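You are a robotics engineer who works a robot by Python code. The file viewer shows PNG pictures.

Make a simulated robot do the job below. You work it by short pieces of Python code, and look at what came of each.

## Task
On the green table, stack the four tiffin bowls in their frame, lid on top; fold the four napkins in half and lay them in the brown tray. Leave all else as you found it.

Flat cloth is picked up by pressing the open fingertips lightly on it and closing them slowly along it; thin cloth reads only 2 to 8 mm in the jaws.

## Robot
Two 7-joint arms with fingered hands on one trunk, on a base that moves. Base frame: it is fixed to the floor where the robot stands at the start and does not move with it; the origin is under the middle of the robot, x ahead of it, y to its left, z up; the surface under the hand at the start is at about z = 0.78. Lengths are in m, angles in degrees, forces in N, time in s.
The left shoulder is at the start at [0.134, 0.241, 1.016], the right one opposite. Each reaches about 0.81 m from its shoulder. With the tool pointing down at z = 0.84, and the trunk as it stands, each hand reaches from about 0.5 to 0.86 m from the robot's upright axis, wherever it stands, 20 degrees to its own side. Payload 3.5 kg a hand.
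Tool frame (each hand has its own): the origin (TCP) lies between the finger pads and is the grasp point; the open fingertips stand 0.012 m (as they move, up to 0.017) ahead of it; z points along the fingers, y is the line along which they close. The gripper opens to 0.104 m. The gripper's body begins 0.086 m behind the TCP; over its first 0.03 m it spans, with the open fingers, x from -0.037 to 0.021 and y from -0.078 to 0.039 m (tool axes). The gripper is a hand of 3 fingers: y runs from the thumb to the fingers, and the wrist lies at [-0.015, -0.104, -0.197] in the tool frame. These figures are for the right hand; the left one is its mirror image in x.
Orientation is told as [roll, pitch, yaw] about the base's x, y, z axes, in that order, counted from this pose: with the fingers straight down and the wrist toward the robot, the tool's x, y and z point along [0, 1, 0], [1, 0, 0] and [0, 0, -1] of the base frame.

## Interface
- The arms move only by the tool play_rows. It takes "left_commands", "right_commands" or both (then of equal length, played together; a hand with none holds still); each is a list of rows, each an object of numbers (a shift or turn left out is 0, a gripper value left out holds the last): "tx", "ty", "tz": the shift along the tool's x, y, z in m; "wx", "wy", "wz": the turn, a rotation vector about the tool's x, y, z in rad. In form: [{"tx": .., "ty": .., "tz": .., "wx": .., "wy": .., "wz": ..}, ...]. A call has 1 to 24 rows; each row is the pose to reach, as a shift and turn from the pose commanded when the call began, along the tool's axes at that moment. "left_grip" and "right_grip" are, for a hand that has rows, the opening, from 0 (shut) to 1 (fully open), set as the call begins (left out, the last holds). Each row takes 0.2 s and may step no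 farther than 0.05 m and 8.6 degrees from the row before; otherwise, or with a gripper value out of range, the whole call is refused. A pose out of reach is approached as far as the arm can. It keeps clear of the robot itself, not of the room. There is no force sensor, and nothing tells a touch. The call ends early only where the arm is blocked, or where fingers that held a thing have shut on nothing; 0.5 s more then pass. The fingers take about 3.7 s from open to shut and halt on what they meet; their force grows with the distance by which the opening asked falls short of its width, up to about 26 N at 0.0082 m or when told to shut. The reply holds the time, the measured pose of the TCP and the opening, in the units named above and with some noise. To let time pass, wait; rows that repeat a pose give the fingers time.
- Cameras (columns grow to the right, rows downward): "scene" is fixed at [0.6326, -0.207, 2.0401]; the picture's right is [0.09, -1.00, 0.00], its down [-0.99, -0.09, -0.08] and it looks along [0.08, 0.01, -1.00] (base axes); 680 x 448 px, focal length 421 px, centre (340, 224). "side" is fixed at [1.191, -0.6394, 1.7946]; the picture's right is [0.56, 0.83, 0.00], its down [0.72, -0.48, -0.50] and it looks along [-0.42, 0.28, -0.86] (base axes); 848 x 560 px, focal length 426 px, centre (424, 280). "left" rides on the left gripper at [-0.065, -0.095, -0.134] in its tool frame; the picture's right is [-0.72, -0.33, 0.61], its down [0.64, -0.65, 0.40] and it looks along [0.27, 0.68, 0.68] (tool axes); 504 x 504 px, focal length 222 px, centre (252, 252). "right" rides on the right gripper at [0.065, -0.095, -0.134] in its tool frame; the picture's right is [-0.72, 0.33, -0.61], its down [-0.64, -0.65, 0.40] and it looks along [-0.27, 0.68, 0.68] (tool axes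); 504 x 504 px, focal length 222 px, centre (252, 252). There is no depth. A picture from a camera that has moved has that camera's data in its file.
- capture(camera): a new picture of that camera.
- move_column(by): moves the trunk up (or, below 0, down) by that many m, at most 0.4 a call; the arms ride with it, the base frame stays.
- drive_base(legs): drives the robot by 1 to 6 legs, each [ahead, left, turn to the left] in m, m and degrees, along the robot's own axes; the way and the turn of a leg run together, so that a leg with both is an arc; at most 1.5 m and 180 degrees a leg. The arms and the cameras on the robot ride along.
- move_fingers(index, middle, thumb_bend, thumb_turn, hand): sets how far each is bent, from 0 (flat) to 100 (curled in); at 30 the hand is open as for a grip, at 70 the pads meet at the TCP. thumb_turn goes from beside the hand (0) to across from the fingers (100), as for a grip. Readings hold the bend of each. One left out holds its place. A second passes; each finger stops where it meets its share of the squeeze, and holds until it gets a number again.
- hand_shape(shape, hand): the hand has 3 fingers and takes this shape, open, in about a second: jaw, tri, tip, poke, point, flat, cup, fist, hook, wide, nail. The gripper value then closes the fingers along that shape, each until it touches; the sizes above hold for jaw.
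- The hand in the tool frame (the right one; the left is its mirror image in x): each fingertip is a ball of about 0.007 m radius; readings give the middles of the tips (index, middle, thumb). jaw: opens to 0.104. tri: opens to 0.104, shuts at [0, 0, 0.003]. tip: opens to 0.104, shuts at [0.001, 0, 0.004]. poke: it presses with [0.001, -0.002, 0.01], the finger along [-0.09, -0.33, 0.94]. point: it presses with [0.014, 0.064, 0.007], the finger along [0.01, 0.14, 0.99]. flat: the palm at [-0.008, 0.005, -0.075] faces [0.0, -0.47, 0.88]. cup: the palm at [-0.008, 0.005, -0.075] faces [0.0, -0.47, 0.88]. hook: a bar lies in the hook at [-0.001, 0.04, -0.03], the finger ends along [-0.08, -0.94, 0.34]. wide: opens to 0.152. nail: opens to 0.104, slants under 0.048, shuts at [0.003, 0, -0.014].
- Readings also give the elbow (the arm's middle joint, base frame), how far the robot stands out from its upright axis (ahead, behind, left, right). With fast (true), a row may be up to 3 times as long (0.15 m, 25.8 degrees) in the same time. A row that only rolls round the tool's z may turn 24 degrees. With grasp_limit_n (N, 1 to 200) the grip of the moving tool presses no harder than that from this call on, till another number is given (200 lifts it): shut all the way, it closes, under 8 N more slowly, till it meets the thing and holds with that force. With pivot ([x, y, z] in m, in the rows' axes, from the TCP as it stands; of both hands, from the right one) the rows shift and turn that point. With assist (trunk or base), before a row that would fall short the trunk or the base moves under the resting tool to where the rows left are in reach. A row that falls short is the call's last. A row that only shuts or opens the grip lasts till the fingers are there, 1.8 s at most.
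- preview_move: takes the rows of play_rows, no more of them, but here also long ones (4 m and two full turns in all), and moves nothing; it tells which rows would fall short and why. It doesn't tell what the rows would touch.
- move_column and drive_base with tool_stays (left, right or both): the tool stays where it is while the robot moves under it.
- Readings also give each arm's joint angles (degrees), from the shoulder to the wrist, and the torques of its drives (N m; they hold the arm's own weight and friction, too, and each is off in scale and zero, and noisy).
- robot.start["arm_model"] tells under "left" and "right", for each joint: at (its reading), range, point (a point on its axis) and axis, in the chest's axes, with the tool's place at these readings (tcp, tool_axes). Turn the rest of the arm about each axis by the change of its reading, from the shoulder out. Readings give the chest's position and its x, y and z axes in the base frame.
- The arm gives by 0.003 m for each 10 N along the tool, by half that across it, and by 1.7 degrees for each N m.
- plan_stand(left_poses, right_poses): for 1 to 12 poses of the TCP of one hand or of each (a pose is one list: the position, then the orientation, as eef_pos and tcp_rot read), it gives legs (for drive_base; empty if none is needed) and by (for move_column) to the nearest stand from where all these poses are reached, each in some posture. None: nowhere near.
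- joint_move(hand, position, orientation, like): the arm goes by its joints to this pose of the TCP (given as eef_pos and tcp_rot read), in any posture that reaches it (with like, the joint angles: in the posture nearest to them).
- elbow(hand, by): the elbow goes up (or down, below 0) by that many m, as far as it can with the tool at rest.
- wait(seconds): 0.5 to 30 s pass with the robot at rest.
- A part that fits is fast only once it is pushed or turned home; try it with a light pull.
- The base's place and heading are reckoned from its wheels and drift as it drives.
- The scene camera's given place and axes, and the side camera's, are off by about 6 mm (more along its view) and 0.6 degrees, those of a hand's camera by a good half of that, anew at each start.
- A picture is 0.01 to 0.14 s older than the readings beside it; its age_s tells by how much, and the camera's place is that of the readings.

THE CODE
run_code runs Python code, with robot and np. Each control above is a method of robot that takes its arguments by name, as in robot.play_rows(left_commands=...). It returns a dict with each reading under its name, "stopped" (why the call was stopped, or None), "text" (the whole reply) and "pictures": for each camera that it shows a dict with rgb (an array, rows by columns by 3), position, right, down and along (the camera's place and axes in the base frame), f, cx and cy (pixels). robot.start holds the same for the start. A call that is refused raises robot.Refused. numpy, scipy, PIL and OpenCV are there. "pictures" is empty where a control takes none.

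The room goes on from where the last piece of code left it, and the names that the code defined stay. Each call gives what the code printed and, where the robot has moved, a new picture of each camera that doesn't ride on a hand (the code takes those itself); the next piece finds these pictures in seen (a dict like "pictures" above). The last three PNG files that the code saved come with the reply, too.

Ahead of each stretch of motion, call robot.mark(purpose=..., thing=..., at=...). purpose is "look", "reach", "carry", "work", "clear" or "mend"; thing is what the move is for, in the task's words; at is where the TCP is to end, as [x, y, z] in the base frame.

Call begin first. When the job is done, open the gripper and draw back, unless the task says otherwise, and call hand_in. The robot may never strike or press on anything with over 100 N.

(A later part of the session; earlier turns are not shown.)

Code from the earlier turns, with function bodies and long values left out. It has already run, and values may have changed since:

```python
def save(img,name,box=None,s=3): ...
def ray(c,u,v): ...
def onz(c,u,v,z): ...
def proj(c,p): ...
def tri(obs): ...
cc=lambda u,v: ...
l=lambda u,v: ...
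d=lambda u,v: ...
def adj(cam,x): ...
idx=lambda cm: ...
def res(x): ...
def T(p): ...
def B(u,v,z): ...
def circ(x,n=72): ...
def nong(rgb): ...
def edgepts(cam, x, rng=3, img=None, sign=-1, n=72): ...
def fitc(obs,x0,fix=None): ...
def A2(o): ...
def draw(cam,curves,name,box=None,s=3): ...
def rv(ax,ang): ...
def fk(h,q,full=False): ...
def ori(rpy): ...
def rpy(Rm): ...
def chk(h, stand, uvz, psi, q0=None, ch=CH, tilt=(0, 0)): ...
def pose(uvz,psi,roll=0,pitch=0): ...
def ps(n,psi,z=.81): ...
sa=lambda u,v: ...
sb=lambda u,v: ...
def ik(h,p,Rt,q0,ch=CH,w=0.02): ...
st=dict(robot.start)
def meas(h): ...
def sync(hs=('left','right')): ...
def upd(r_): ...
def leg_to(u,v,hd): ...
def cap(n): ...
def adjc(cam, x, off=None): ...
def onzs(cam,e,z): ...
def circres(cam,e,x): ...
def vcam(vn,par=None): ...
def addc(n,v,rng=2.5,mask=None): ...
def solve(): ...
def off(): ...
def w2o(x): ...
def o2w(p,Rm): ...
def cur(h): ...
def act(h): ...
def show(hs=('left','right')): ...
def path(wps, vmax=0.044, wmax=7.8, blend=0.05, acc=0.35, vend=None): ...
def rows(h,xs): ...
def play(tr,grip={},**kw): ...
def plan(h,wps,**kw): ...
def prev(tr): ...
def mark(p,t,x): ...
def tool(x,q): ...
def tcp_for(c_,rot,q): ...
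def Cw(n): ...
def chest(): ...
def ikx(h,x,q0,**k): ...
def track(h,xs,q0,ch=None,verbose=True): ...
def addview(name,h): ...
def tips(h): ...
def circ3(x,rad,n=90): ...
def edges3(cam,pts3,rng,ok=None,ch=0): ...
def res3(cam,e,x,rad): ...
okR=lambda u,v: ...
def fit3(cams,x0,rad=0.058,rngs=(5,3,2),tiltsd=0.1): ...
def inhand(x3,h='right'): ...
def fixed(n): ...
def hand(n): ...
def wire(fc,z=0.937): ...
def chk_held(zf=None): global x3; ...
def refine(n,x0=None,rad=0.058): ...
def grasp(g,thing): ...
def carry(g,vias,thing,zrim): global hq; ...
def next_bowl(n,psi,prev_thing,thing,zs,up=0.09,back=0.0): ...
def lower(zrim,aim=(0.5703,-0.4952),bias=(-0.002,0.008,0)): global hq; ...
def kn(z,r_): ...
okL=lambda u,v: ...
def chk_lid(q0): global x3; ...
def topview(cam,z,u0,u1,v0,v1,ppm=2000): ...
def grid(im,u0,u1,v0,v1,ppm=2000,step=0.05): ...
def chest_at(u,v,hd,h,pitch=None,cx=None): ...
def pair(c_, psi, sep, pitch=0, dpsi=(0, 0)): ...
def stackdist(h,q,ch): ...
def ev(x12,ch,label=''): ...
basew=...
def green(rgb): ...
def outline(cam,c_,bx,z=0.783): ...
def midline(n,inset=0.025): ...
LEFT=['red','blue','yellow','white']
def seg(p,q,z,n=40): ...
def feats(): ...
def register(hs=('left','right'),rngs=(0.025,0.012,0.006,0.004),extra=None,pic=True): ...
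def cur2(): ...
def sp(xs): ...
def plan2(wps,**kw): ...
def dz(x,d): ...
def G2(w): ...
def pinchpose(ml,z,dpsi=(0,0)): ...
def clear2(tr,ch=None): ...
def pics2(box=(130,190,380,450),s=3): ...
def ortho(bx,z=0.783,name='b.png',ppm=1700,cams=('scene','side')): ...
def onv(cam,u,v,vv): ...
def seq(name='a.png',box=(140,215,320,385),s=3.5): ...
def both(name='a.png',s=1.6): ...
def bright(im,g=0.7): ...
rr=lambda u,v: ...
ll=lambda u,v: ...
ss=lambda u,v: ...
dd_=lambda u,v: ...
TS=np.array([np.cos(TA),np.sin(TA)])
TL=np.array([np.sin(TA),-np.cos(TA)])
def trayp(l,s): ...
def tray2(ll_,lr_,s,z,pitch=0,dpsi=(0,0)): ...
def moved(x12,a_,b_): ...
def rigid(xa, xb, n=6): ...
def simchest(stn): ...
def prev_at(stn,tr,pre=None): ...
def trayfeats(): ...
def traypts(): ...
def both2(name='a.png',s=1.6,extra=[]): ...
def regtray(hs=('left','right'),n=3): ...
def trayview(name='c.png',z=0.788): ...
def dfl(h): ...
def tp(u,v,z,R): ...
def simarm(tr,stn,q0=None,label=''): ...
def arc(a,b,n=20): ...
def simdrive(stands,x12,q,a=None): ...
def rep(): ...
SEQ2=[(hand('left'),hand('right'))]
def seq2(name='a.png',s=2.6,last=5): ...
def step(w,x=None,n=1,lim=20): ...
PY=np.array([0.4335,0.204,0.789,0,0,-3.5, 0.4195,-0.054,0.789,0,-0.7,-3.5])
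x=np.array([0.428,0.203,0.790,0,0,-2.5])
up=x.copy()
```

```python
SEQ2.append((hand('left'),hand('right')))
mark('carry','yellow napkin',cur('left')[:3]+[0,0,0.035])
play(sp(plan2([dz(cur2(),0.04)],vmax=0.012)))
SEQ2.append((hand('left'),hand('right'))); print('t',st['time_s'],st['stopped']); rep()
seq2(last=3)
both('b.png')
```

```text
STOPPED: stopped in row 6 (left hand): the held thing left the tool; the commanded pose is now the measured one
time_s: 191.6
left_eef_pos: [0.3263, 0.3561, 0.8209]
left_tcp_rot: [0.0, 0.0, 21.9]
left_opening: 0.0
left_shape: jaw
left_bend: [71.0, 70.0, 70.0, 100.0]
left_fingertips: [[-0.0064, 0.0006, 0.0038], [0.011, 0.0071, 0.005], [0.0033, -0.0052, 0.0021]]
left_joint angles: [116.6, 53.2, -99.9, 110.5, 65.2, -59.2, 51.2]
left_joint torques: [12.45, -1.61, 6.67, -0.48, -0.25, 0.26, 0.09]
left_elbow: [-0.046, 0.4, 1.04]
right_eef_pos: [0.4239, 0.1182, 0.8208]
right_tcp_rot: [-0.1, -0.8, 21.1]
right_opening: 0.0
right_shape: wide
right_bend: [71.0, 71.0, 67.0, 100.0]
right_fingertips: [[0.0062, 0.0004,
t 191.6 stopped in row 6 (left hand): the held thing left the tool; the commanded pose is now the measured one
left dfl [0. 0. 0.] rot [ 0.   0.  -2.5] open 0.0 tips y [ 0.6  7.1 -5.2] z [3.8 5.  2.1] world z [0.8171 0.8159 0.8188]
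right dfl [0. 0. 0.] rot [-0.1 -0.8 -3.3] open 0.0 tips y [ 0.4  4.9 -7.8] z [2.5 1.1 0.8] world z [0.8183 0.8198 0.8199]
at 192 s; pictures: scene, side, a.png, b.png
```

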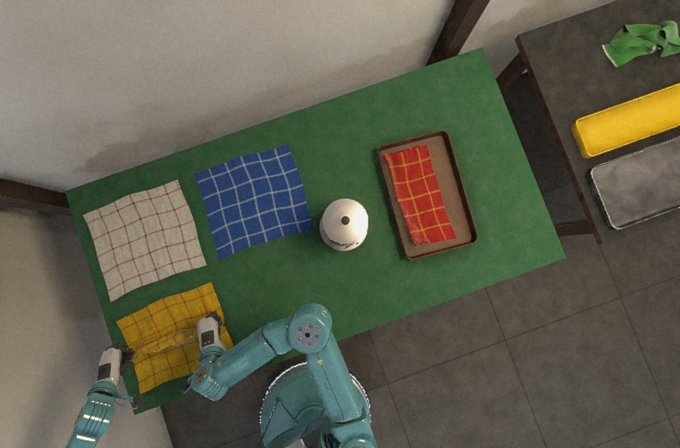

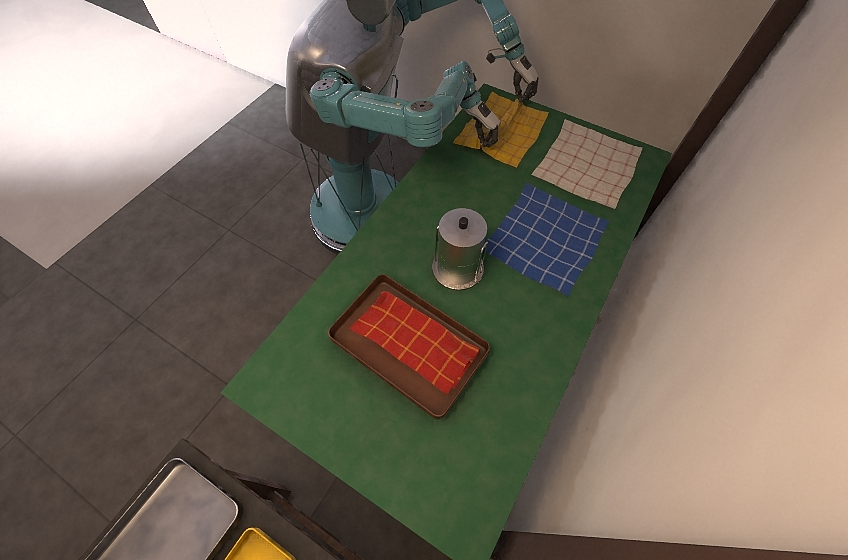

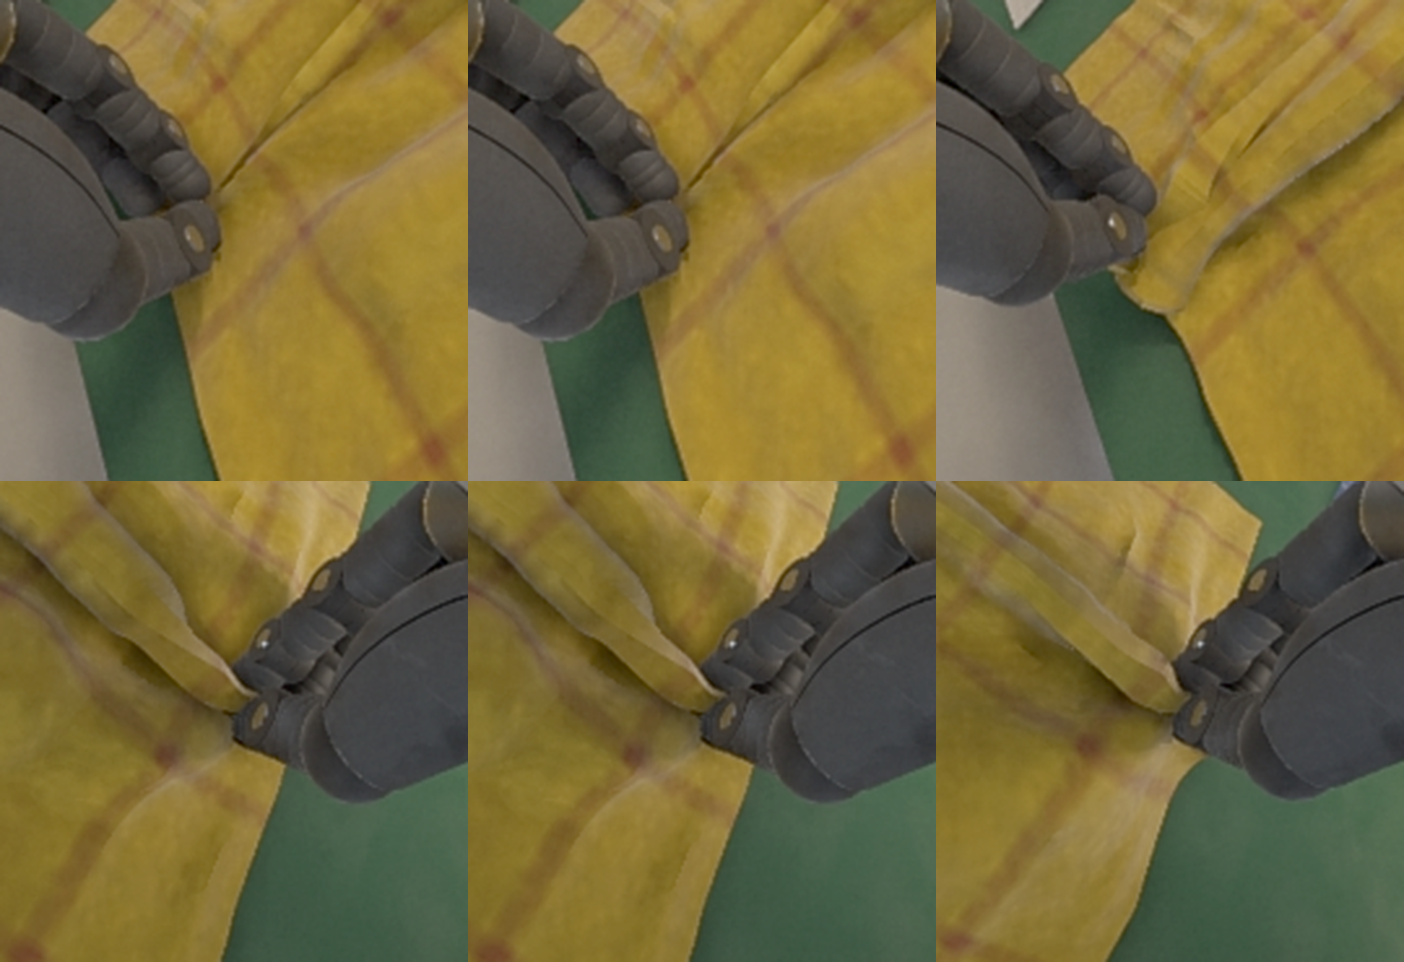

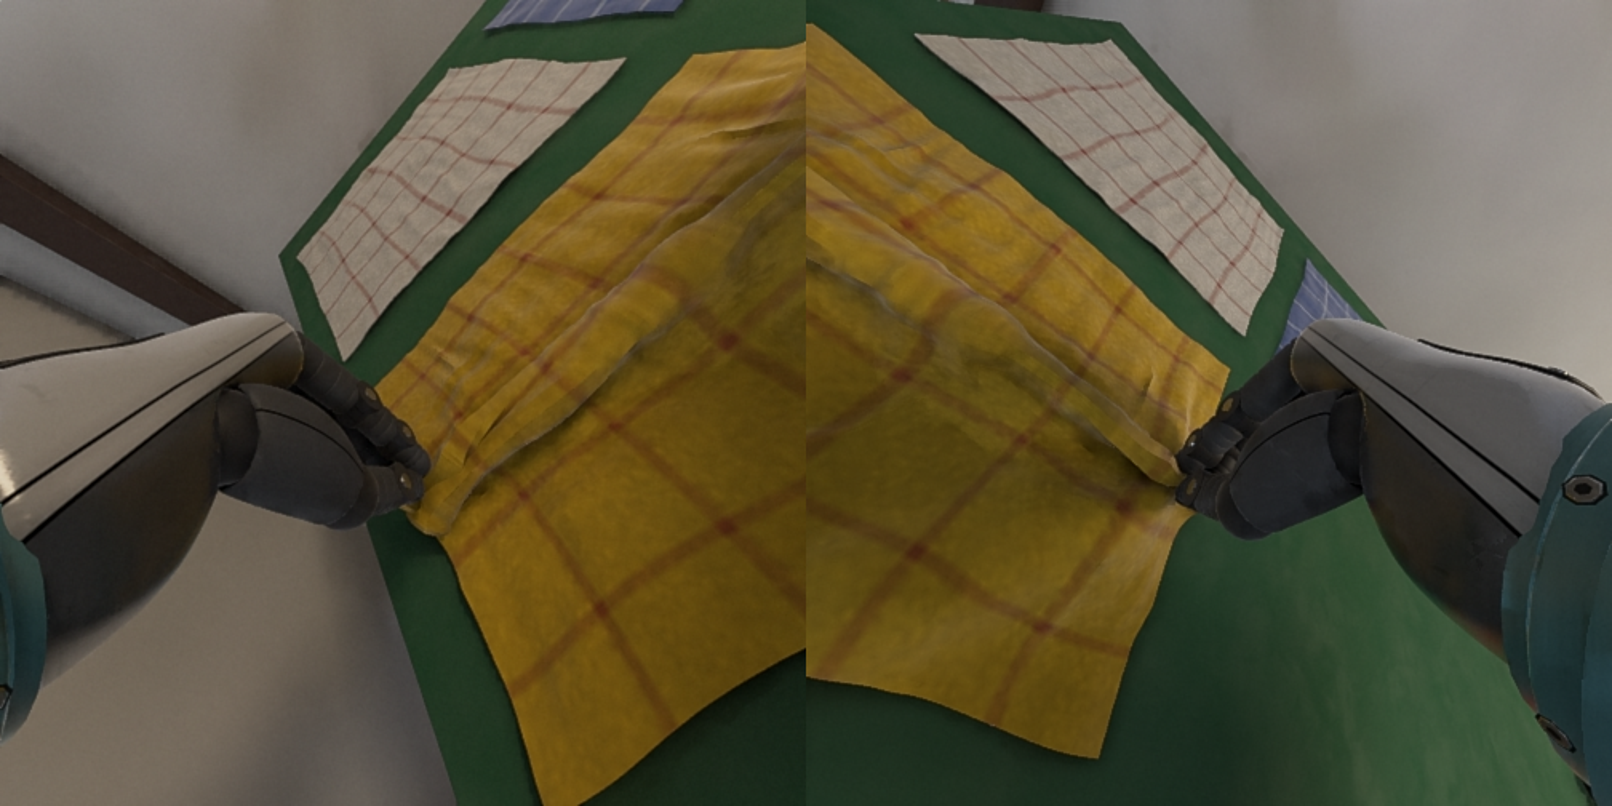

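```python
ortho((0.26,0.60,-0.10,0.26),z=0.784,cams=('left','right'),ppm=2000)
ortho((0.35,0.50,0.10,0.26),z=0.795,cams=('left','side','scene'),ppm=3000,name='a.png')
c=hand('left'); save(bright(c['rgb'],0.6),'c.png',box=(220,220,400,380),s=6)
```

```text
at 192 s; pictures: b.png, a.png, c.png
```

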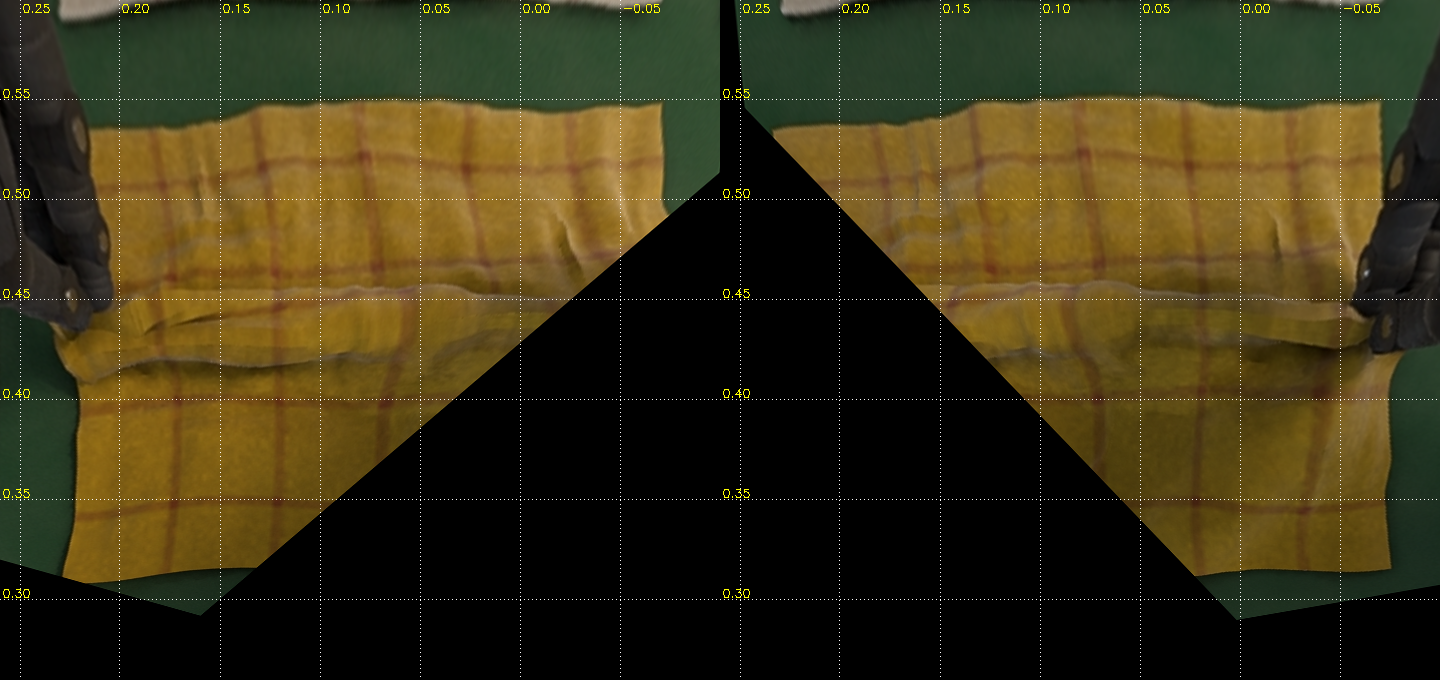

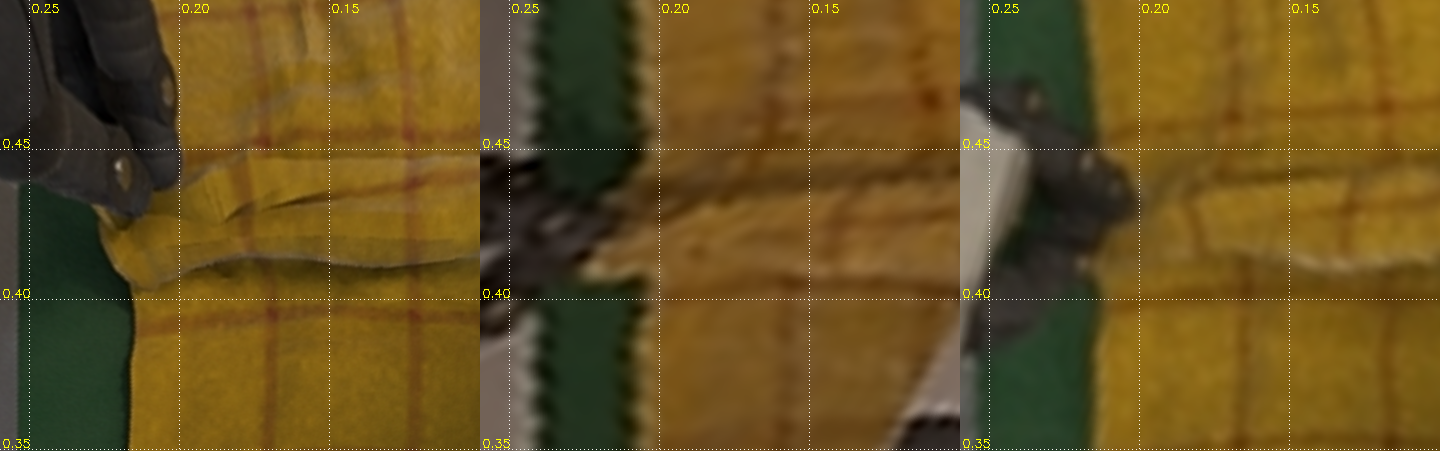

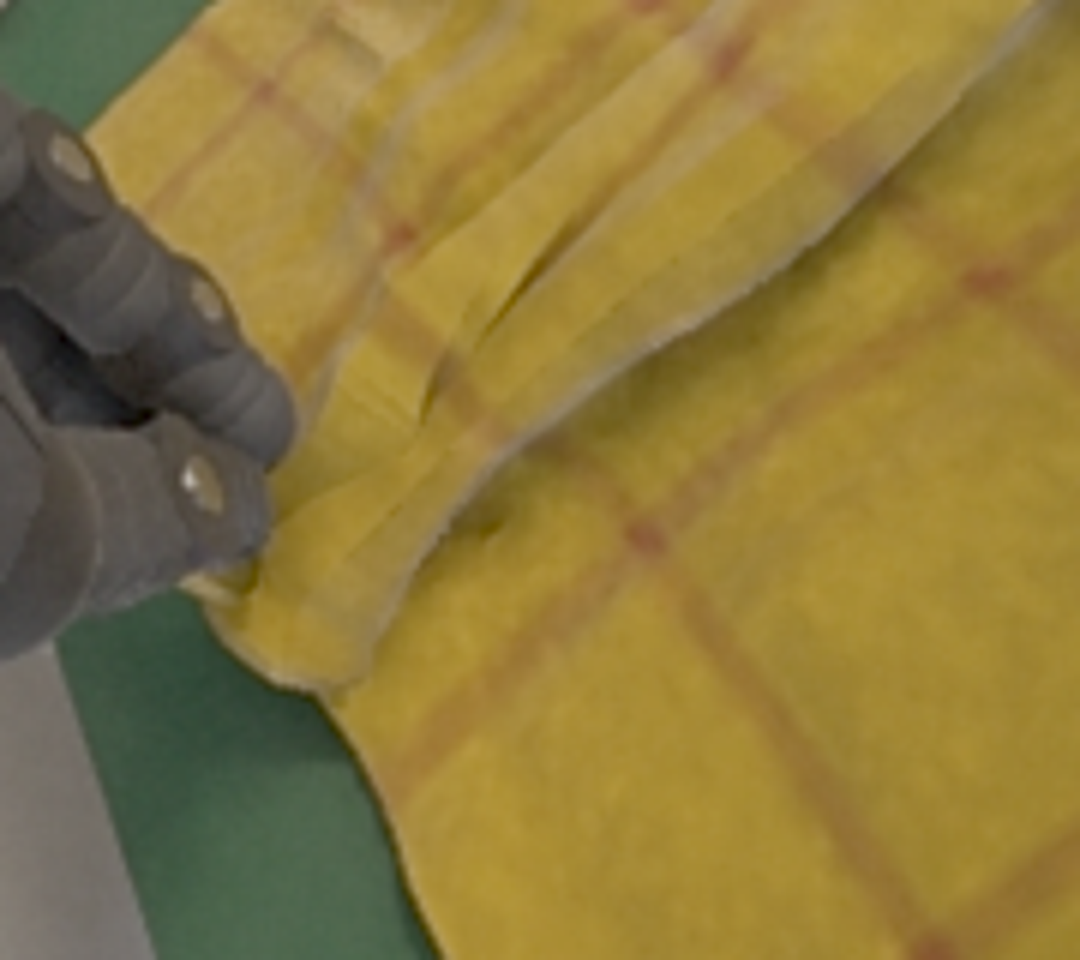

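```python
x=np.array([0.425,0.190,0.7905,0,-0.6,-2.5])
mark('mend','yellow napkin',x[:3])
c0=cur('left'); a=x.copy(); a[2]=0.822
tr=np.vstack([[c0+(a-c0)*t for t in np.linspace(0.2,1,5)],path([a,x],vmax=0.009)])
play({'left':tr},grip={'left':0.046/0.104},grasp_limit_n=20)
SEQ2.append((hand('left'),hand('right'))); print('t',st['time_s'],st['stopped']); rep()
c=hand('left'); save(bright(c['rgb'],0.6),'c.png',box=(200,200,400,380),s=5)
```

```text
t 195.3 None
left dfl [0.  0.1 2. ] rot [-0.1 -0.5 -2.5] open 0.046 tips y [ 29.1  30.3 -31.5] z [4.5 3.5 2.3] world z [0.7883 0.7892 0.7899]
right dfl [-0.1 -0.   0.1] rot [-0.1 -0.7 -3.4] open 0.0 tips y [ 0.4  4.9 -7.8] z [2.5 1.1 0.8] world z [0.8184 0.8199 0.82  ]
at 195 s; pictures: scene, side, c.png
```

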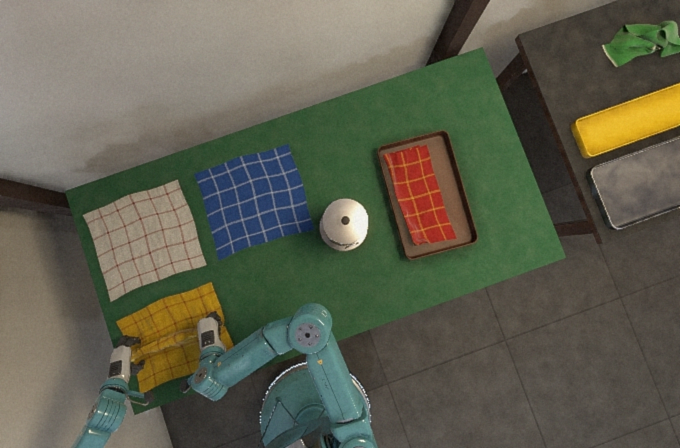

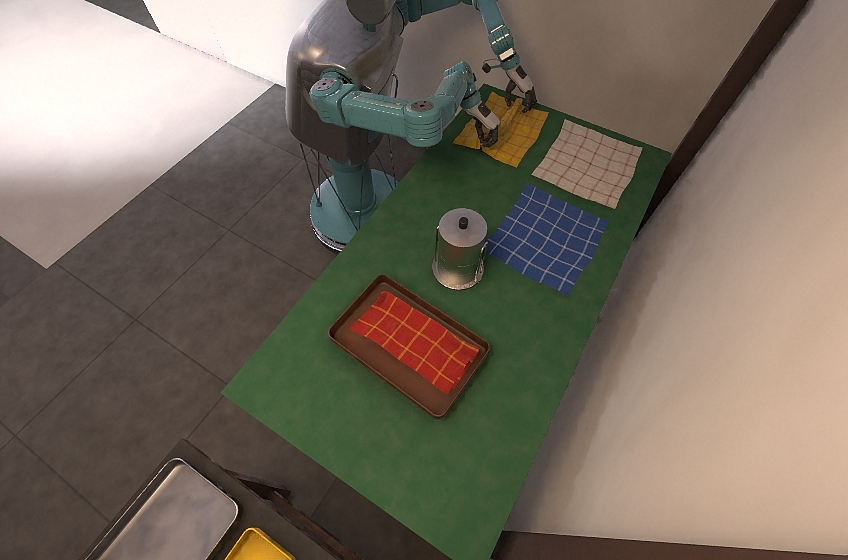

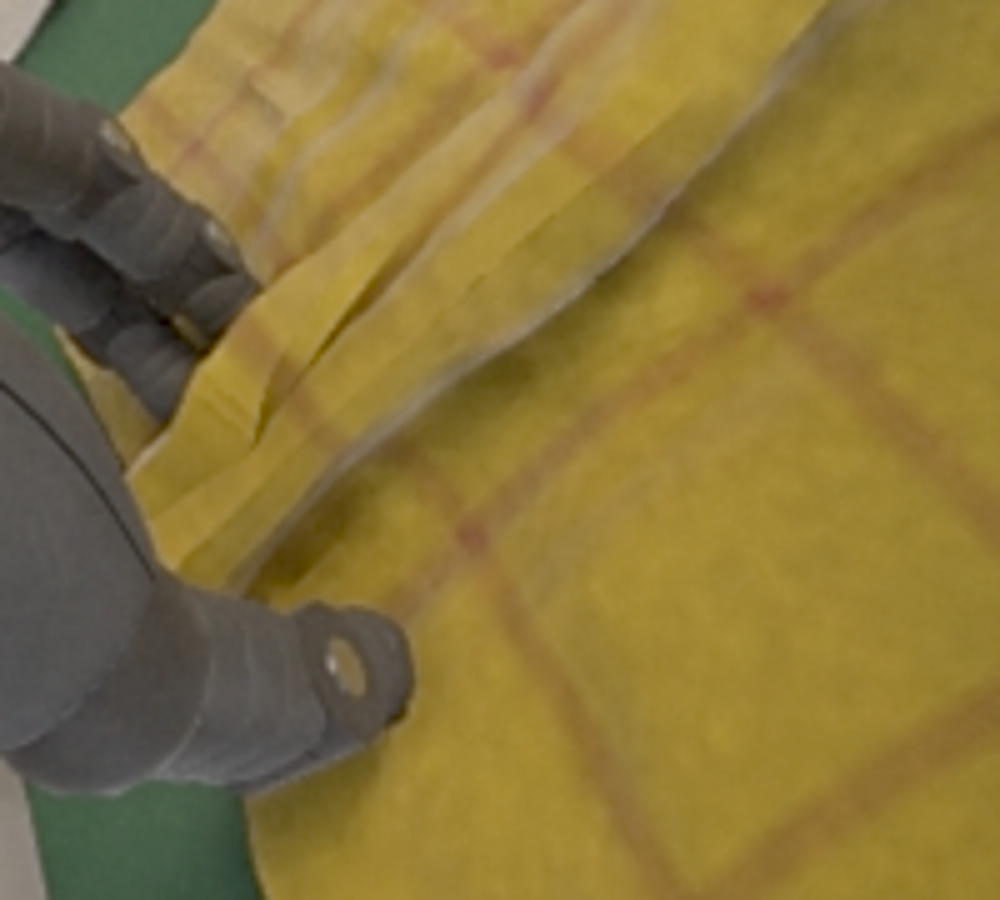

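```python
x[2]=0.7888
mark('work','yellow napkin',x[:3])
play({'left':np.array([x])},grip={'left':0},grasp_limit_n=20)
SEQ2.append((hand('left'),hand('right'))); print('t',st['time_s'],st['stopped']); rep()
upd(robot.wait(seconds=0.5))
SEQ2.append((hand('left'),hand('right'))); print('t',st['time_s'],st['stopped']); rep()
seq2(last=3)
ortho((0.26,0.60,-0.10,0.26),z=0.784,cams=('left','right'),ppm=2000)
```

```text
t 195.9 None
left dfl [ 0.3 -0.3  3.9] rot [-0.1 -0.5 -2.5] open 0.0407 tips y [ 25.   26.9 -31.5] z [4.  3.  2.3] world z [0.7889 0.7899 0.7901]
right dfl [-0.4 -0.2  0.2] rot [-0.1 -0.8 -3.4] open 0.0 tips y [ 0.4  4.9 -7.8] z [2.5 1.1 0.8] world z [0.8185 0.82   0.8201]
t 196.4 None
left dfl [ 2.2 -0.5  4.3] rot [-0.1 -0.9 -2.6] open 0.0315 tips y [ 16.4  21.9 -31.5] z [4.4 5.2 2.3] world z [0.789  0.7882 0.7903]
right dfl [-0.1 -0.3  0. ] rot [-0.1 -0.7 -3.4] open 0.0 tips y [ 0.4  4.9 -7.8] z [2.5 1.1 0.8] world z [0.8183 0.8198 0.8199]
at 197 s; pictures: scene, side, a.png, b.png
```

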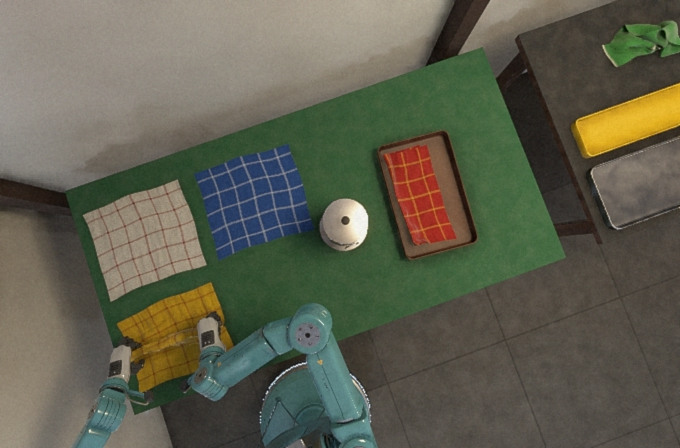

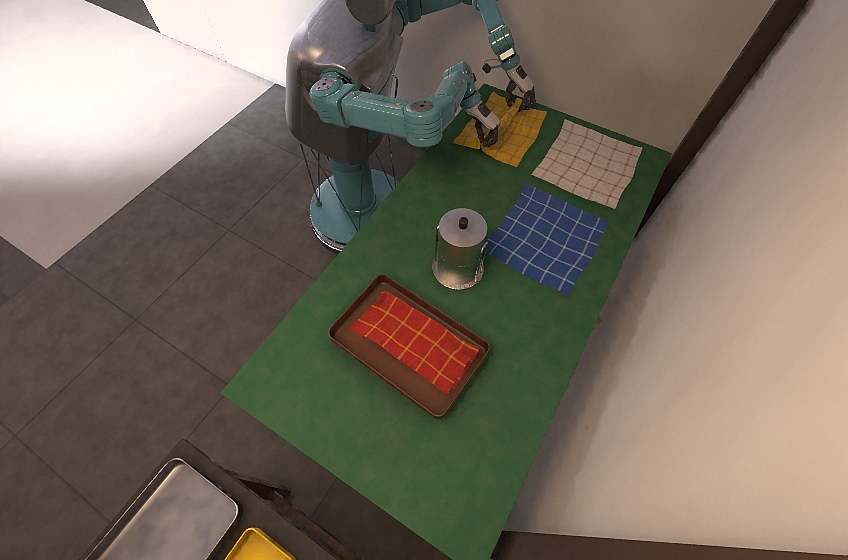

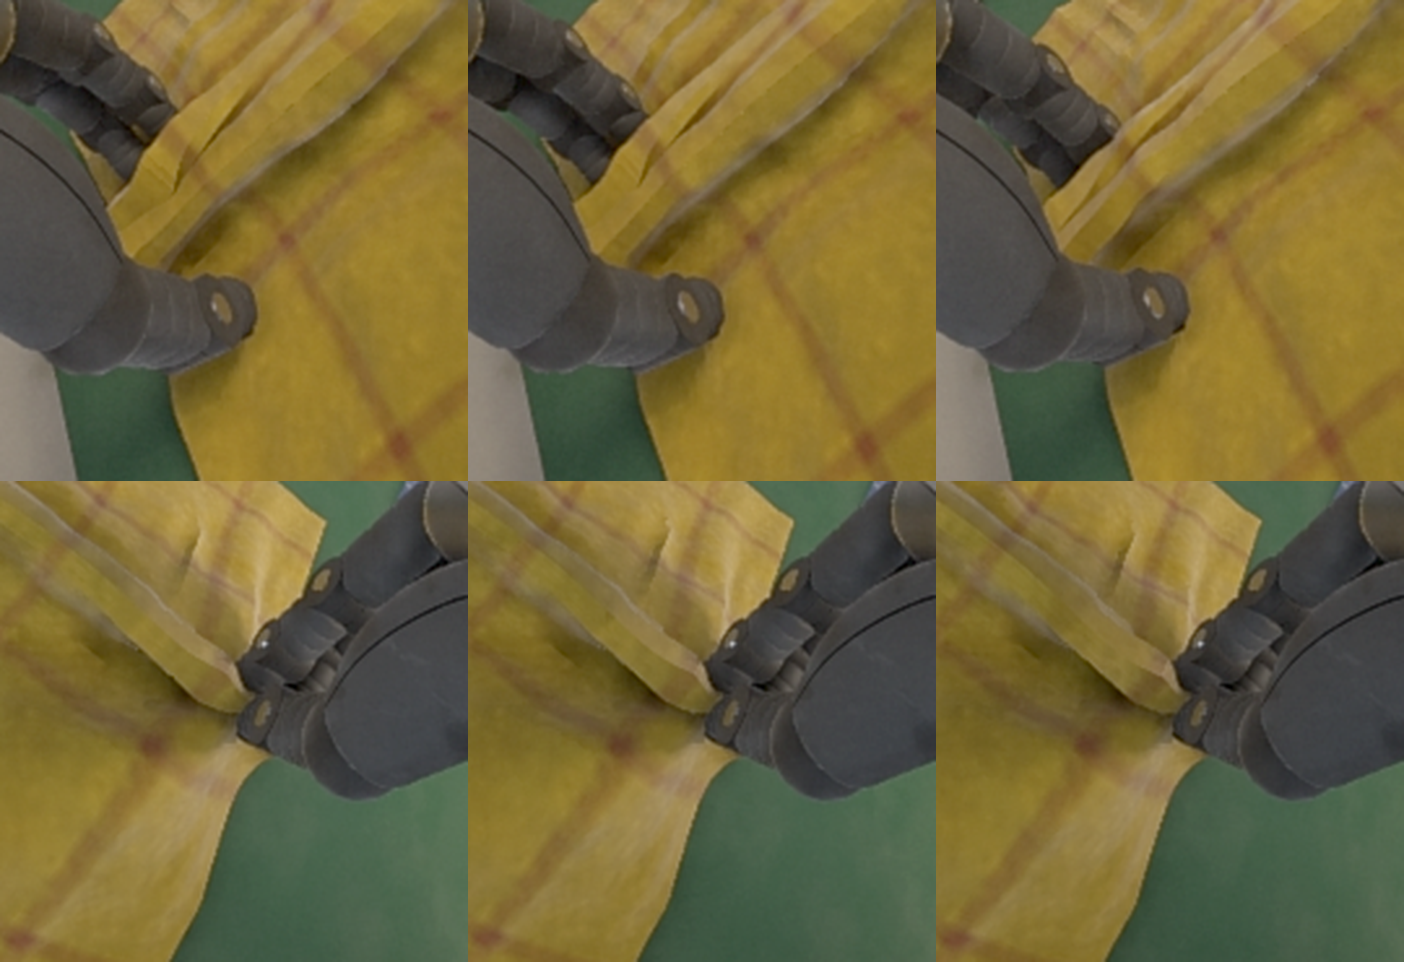

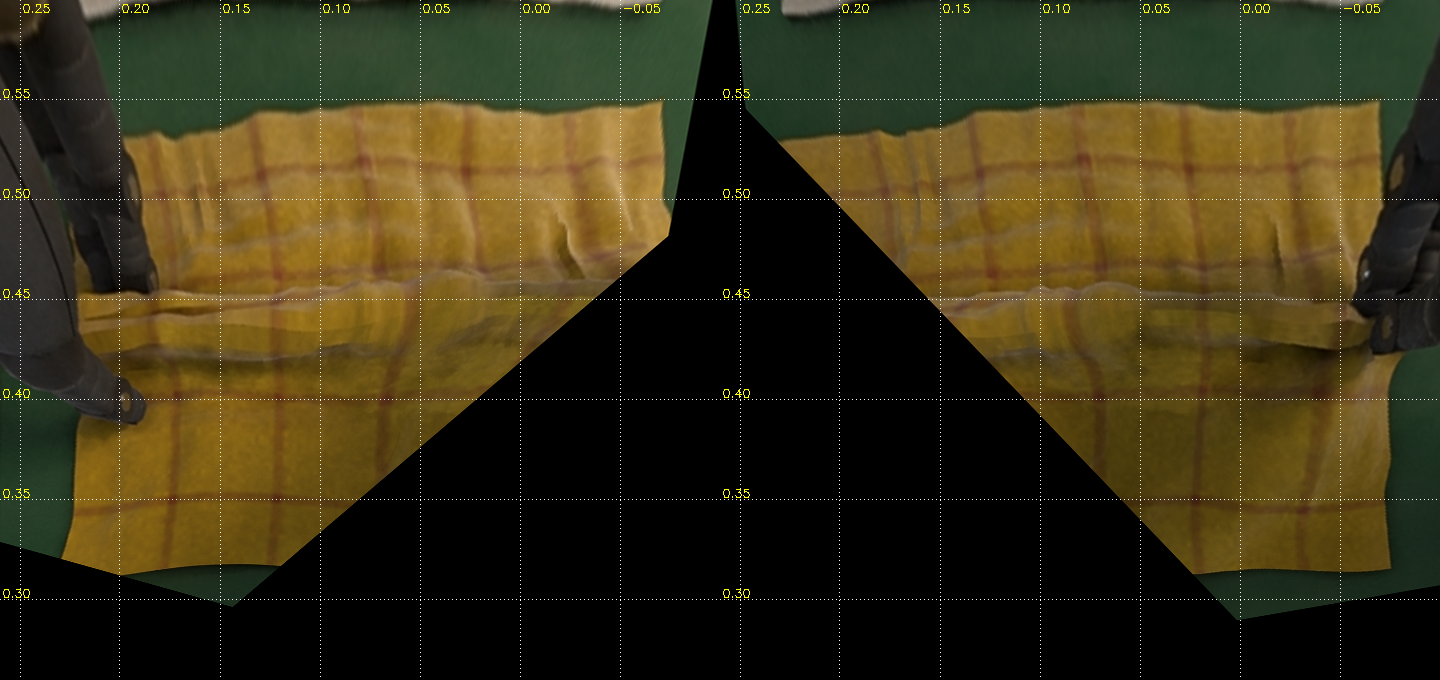

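```python
x[2]=0.7925
play({'left':np.array([x,x,x,x])})
SEQ2.append((hand('left'),hand('right'))); print('t',st['time_s'],st['stopped']); rep()
seq2(last=2)
```

```text
t 198.1 None
left dfl [-0.3  0.1  1. ] rot [-0.1 -0.5 -2.5] open 0.0046 tips y [ -0.6   4.8 -13.6] z [2.7 0.  2.2] world z [0.7908 0.7935 0.7912]
right dfl [-0.1 -0.   0.3] rot [-0.1 -0.7 -3.4] open 0.0 tips y [ 0.4  4.9 -7.8] z [2.5 1.1 0.8] world z [0.8186 0.8201 0.8202]
at 198 s; pictures: scene, side, a.png
```

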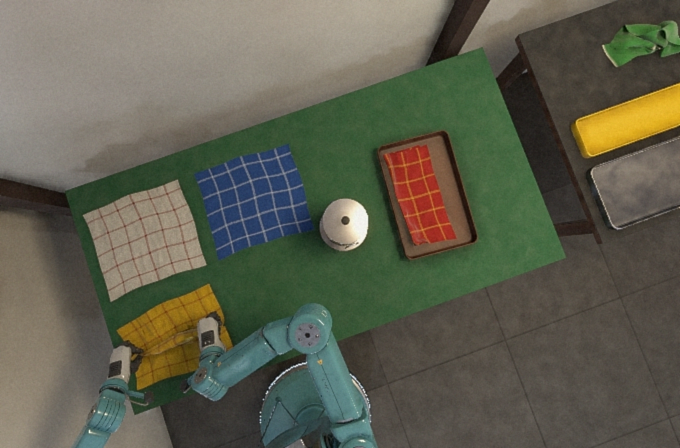

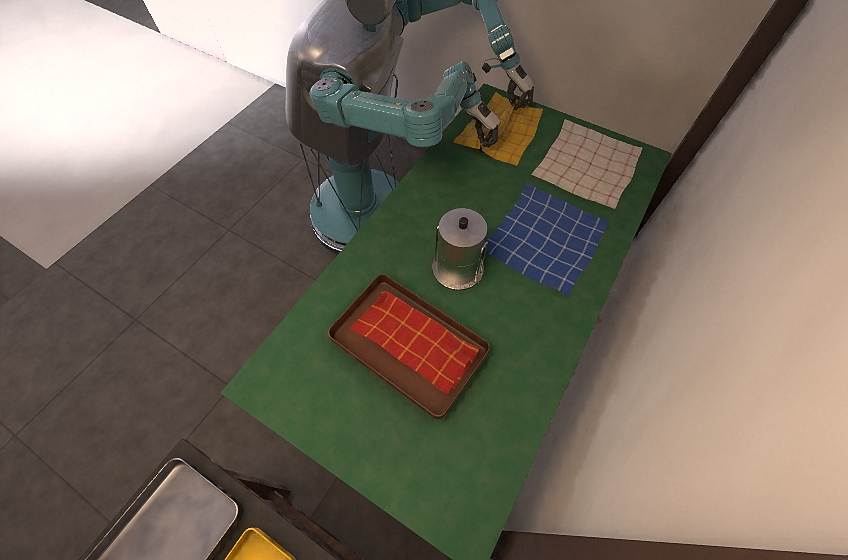

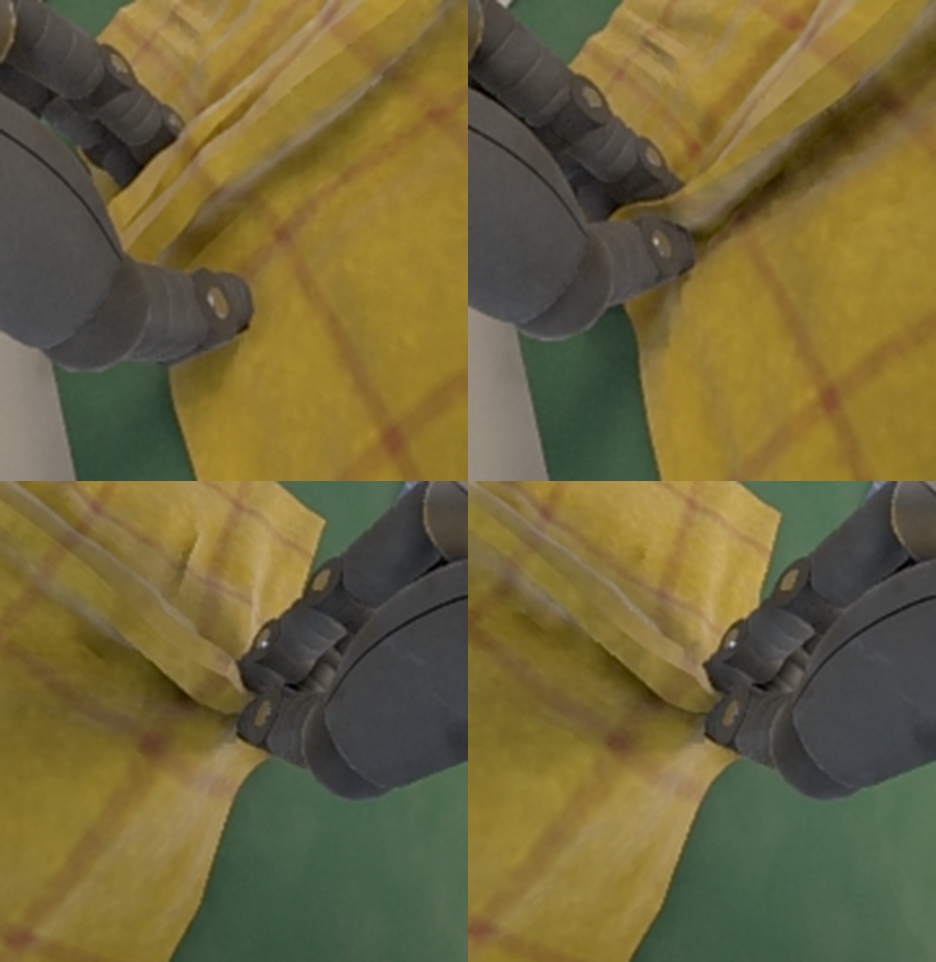

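```python
X=cur2(); A=X.copy(); A[2]=0.83; A[8]=0.835
Bq=X.copy(); Bq[2]=0.88; Bq[8]=0.88
mark('carry','yellow napkin',np.r_[trayp(0,0),0.82])
play(sp(plan2([A,Bq],vmax=0.02)))
print('t',st['time_s'],st['stopped']); rep()
both('b.png')
```

```text
t 200.8 None
left dfl [-0.6 -0.1  0.2] rot [-0.1 -0.4 -2.5] open 0.0011 tips y [ -0.3   4.4 -12.1] z [2.7 0.8 2.1] world z [0.8775 0.8794 0.878 ]
right dfl [-0.3 -0.2  0. ] rot [-0.1 -0.7 -3.3] open 0.0 tips y [ 0.4  4.9 -7.8] z [2.5 1.1 0.8] world z [0.8775 0.879  0.8791]
at 201 s; pictures: scene, side, b.png
```

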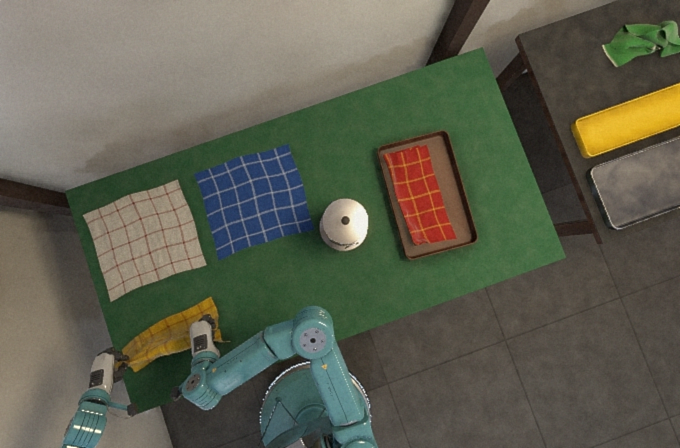

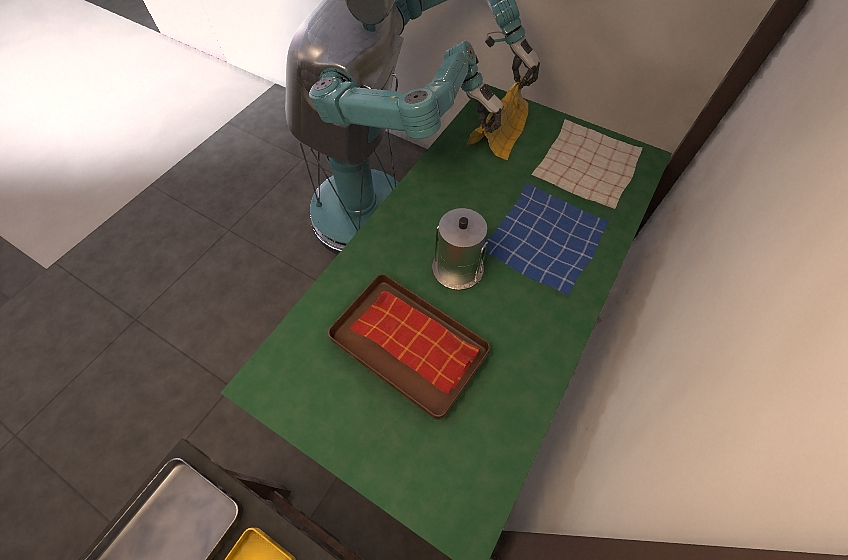

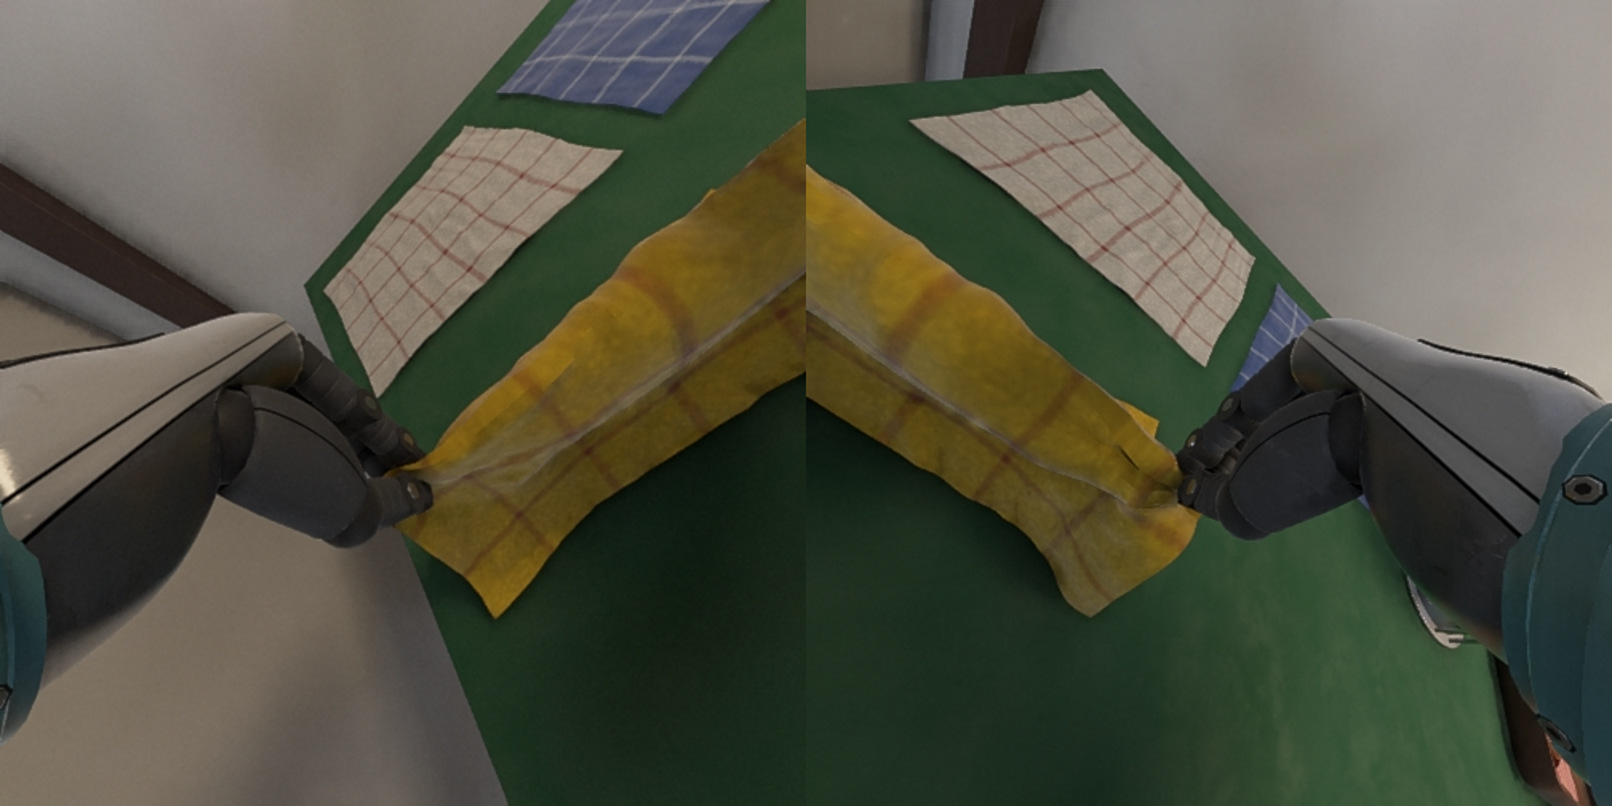

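```python
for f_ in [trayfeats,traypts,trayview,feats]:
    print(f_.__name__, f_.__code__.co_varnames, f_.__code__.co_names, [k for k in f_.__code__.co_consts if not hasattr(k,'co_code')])
print(TL,TS)
ortho((0.35,0.80,-0.95,-0.6),z=0.814,cams=('scene','side'),ppm=1900)
tf=trayfeats(); print(type(tf),len(tf)); print(tf[0] if isinstance(tf,list) else [np.array(a).shape for a in tf])
```

```text
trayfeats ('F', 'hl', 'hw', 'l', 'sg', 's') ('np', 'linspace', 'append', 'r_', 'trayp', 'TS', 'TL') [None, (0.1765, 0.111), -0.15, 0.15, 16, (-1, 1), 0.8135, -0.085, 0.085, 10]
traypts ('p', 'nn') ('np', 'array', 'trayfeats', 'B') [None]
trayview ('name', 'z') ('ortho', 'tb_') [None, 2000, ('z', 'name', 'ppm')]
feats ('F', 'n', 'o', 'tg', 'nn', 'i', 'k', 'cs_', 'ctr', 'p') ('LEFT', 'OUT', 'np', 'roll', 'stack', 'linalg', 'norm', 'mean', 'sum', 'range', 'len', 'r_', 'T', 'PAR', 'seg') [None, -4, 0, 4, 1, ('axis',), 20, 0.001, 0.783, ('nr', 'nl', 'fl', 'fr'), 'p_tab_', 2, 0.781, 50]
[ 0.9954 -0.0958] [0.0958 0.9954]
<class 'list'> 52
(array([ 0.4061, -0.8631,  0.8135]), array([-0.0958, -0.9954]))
at 201 s; pictures: b.png
```

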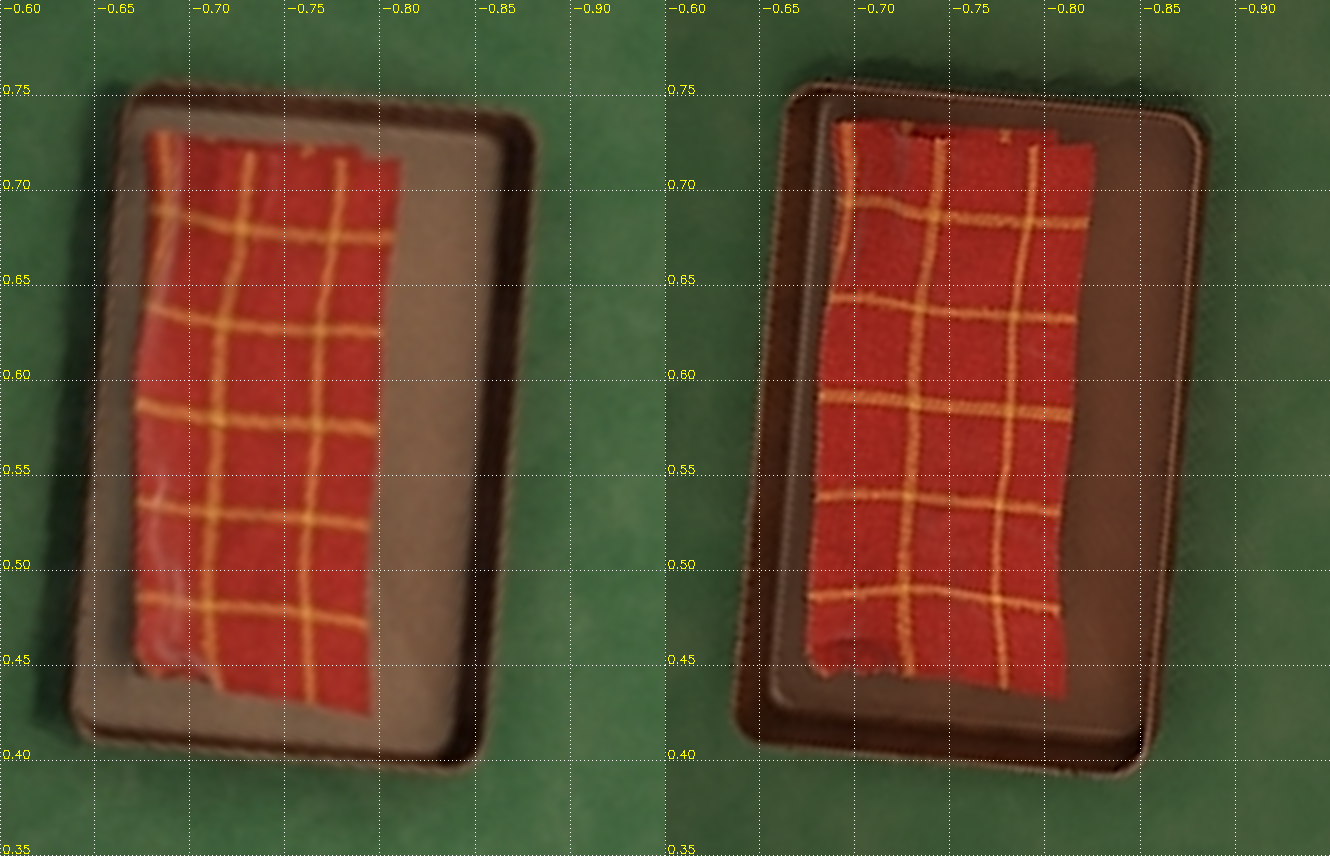

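```python
TC=np.array([0.575,-0.7605]); TPSI=85.0
TL=np.array([np.sin(np.radians(TPSI)),-np.cos(np.radians(TPSI))]); TS=np.array([np.cos(np.radians(TPSI)),np.sin(np.radians(TPSI))])
if 'yellow' in LEFT: LEFT.remove('yellow')
X=cur2(); SEP=np.hypot(*(X[:2]-X[6:8])); ang=np.degrees(np.arctan2(-(X[0]-X[6]),X[1]-X[7])); print(SEP,ang,X[5]-ang,X[11]-ang)
def travel(b,ahead,left,sep,z=1.0,dps=0,dpsi=(0,0),pitch=0):
    a=np.radians(b[2]); c_=b[:2]+ahead*np.array([np.cos(a),np.sin(a)])+left*np.array([-np.sin(a),np.cos(a)])
    an=a+np.radians(dps); e=np.array([-np.sin(an),np.cos(an)])*sep/2
    return np.r_[c_+e,z,0,pitch,np.degrees(an)+dpsi[0],c_-e,z,0,pitch,np.degrees(an)+dpsi[1]]
b=basew(); ST=np.array([0.0,-1.0,32.])
TP=travel(b,0.515,0.05,SEP,z=1.0,dps=-3)
print(TP.round(3))
trA=path([X,dz(X,0.06)]+list(rigid(dz(X,0.06),TP))[1:],vmax=0.03)
q=simarm(trA,None,label='a'); simdrive([ST],TP,q)
A=tray2(-0.115,0.129,-0.085,(0.975,0.985),dpsi=(-10,0))
trB=path(list(rigid(moved(TP,b,ST),A)),vmax=0.03)
q2=simarm(trB,ST,q,label='b')
prev(sp(trA))
```

```text
0.24423716468585038 -1.329825525453918 -1.1701744745460843 -1.9376985706245116
[ 0.351  0.149  1.     0.     0.     9.089  0.389 -0.092  1.     0.     0.     9.089]
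a left q [139.  49. -88. 120.  85. -88.  69.] err 0.0 marg [ 31.  72.  52.  24.  79.  27. 103.] stack 0.555 elbow [0.117 0.363 1.131] vmax 0.379
a right q [135.  28. -82. 115.  83. -98.  88.] err 0.0 marg [35. 41. 52. 29. 81. 16. 66.] stack 0.175 elbow [ 0.337 -0.411  1.147] vmax -0.355
 drive left stack 0.122 elbow vmax 0.364
 drive right stack 0.057 elbow vmax -0.411
 base umax -0.000 cloth line to stack axis 0.157
b left q [ 143.  -18.  -93.   74.   98. -111.  129.] err 0.0 marg [26.  5. 54. 24. 66.  4. 43.] stack 0.144 elbow [ 0.256 -0.722  1.173] vmax -0.486
b right q [119.  41. -73.  65. 104. -81. -26.] err 0.0 marg [ 38.  61.  66.  31.  60.  25. 104.] stack 0.236 elbow [ 0.547 -1.174  1.068] vmax -1.162
9 rows; every row is in reach
left fingertips at the last pose, as now bent (base frame): [[0.28, 0.27, 0.998], [0.274, 0.286, 1.0], [0.267, 0.268, 0.999]]
right fingertips at the last pose, as now bent (base frame): [[0.409, 0.077, 0.997], [0.422, 0.065, 0.999], [0.406, 0.066, 0.999]]
at 201 s; pictures: scene, side
```

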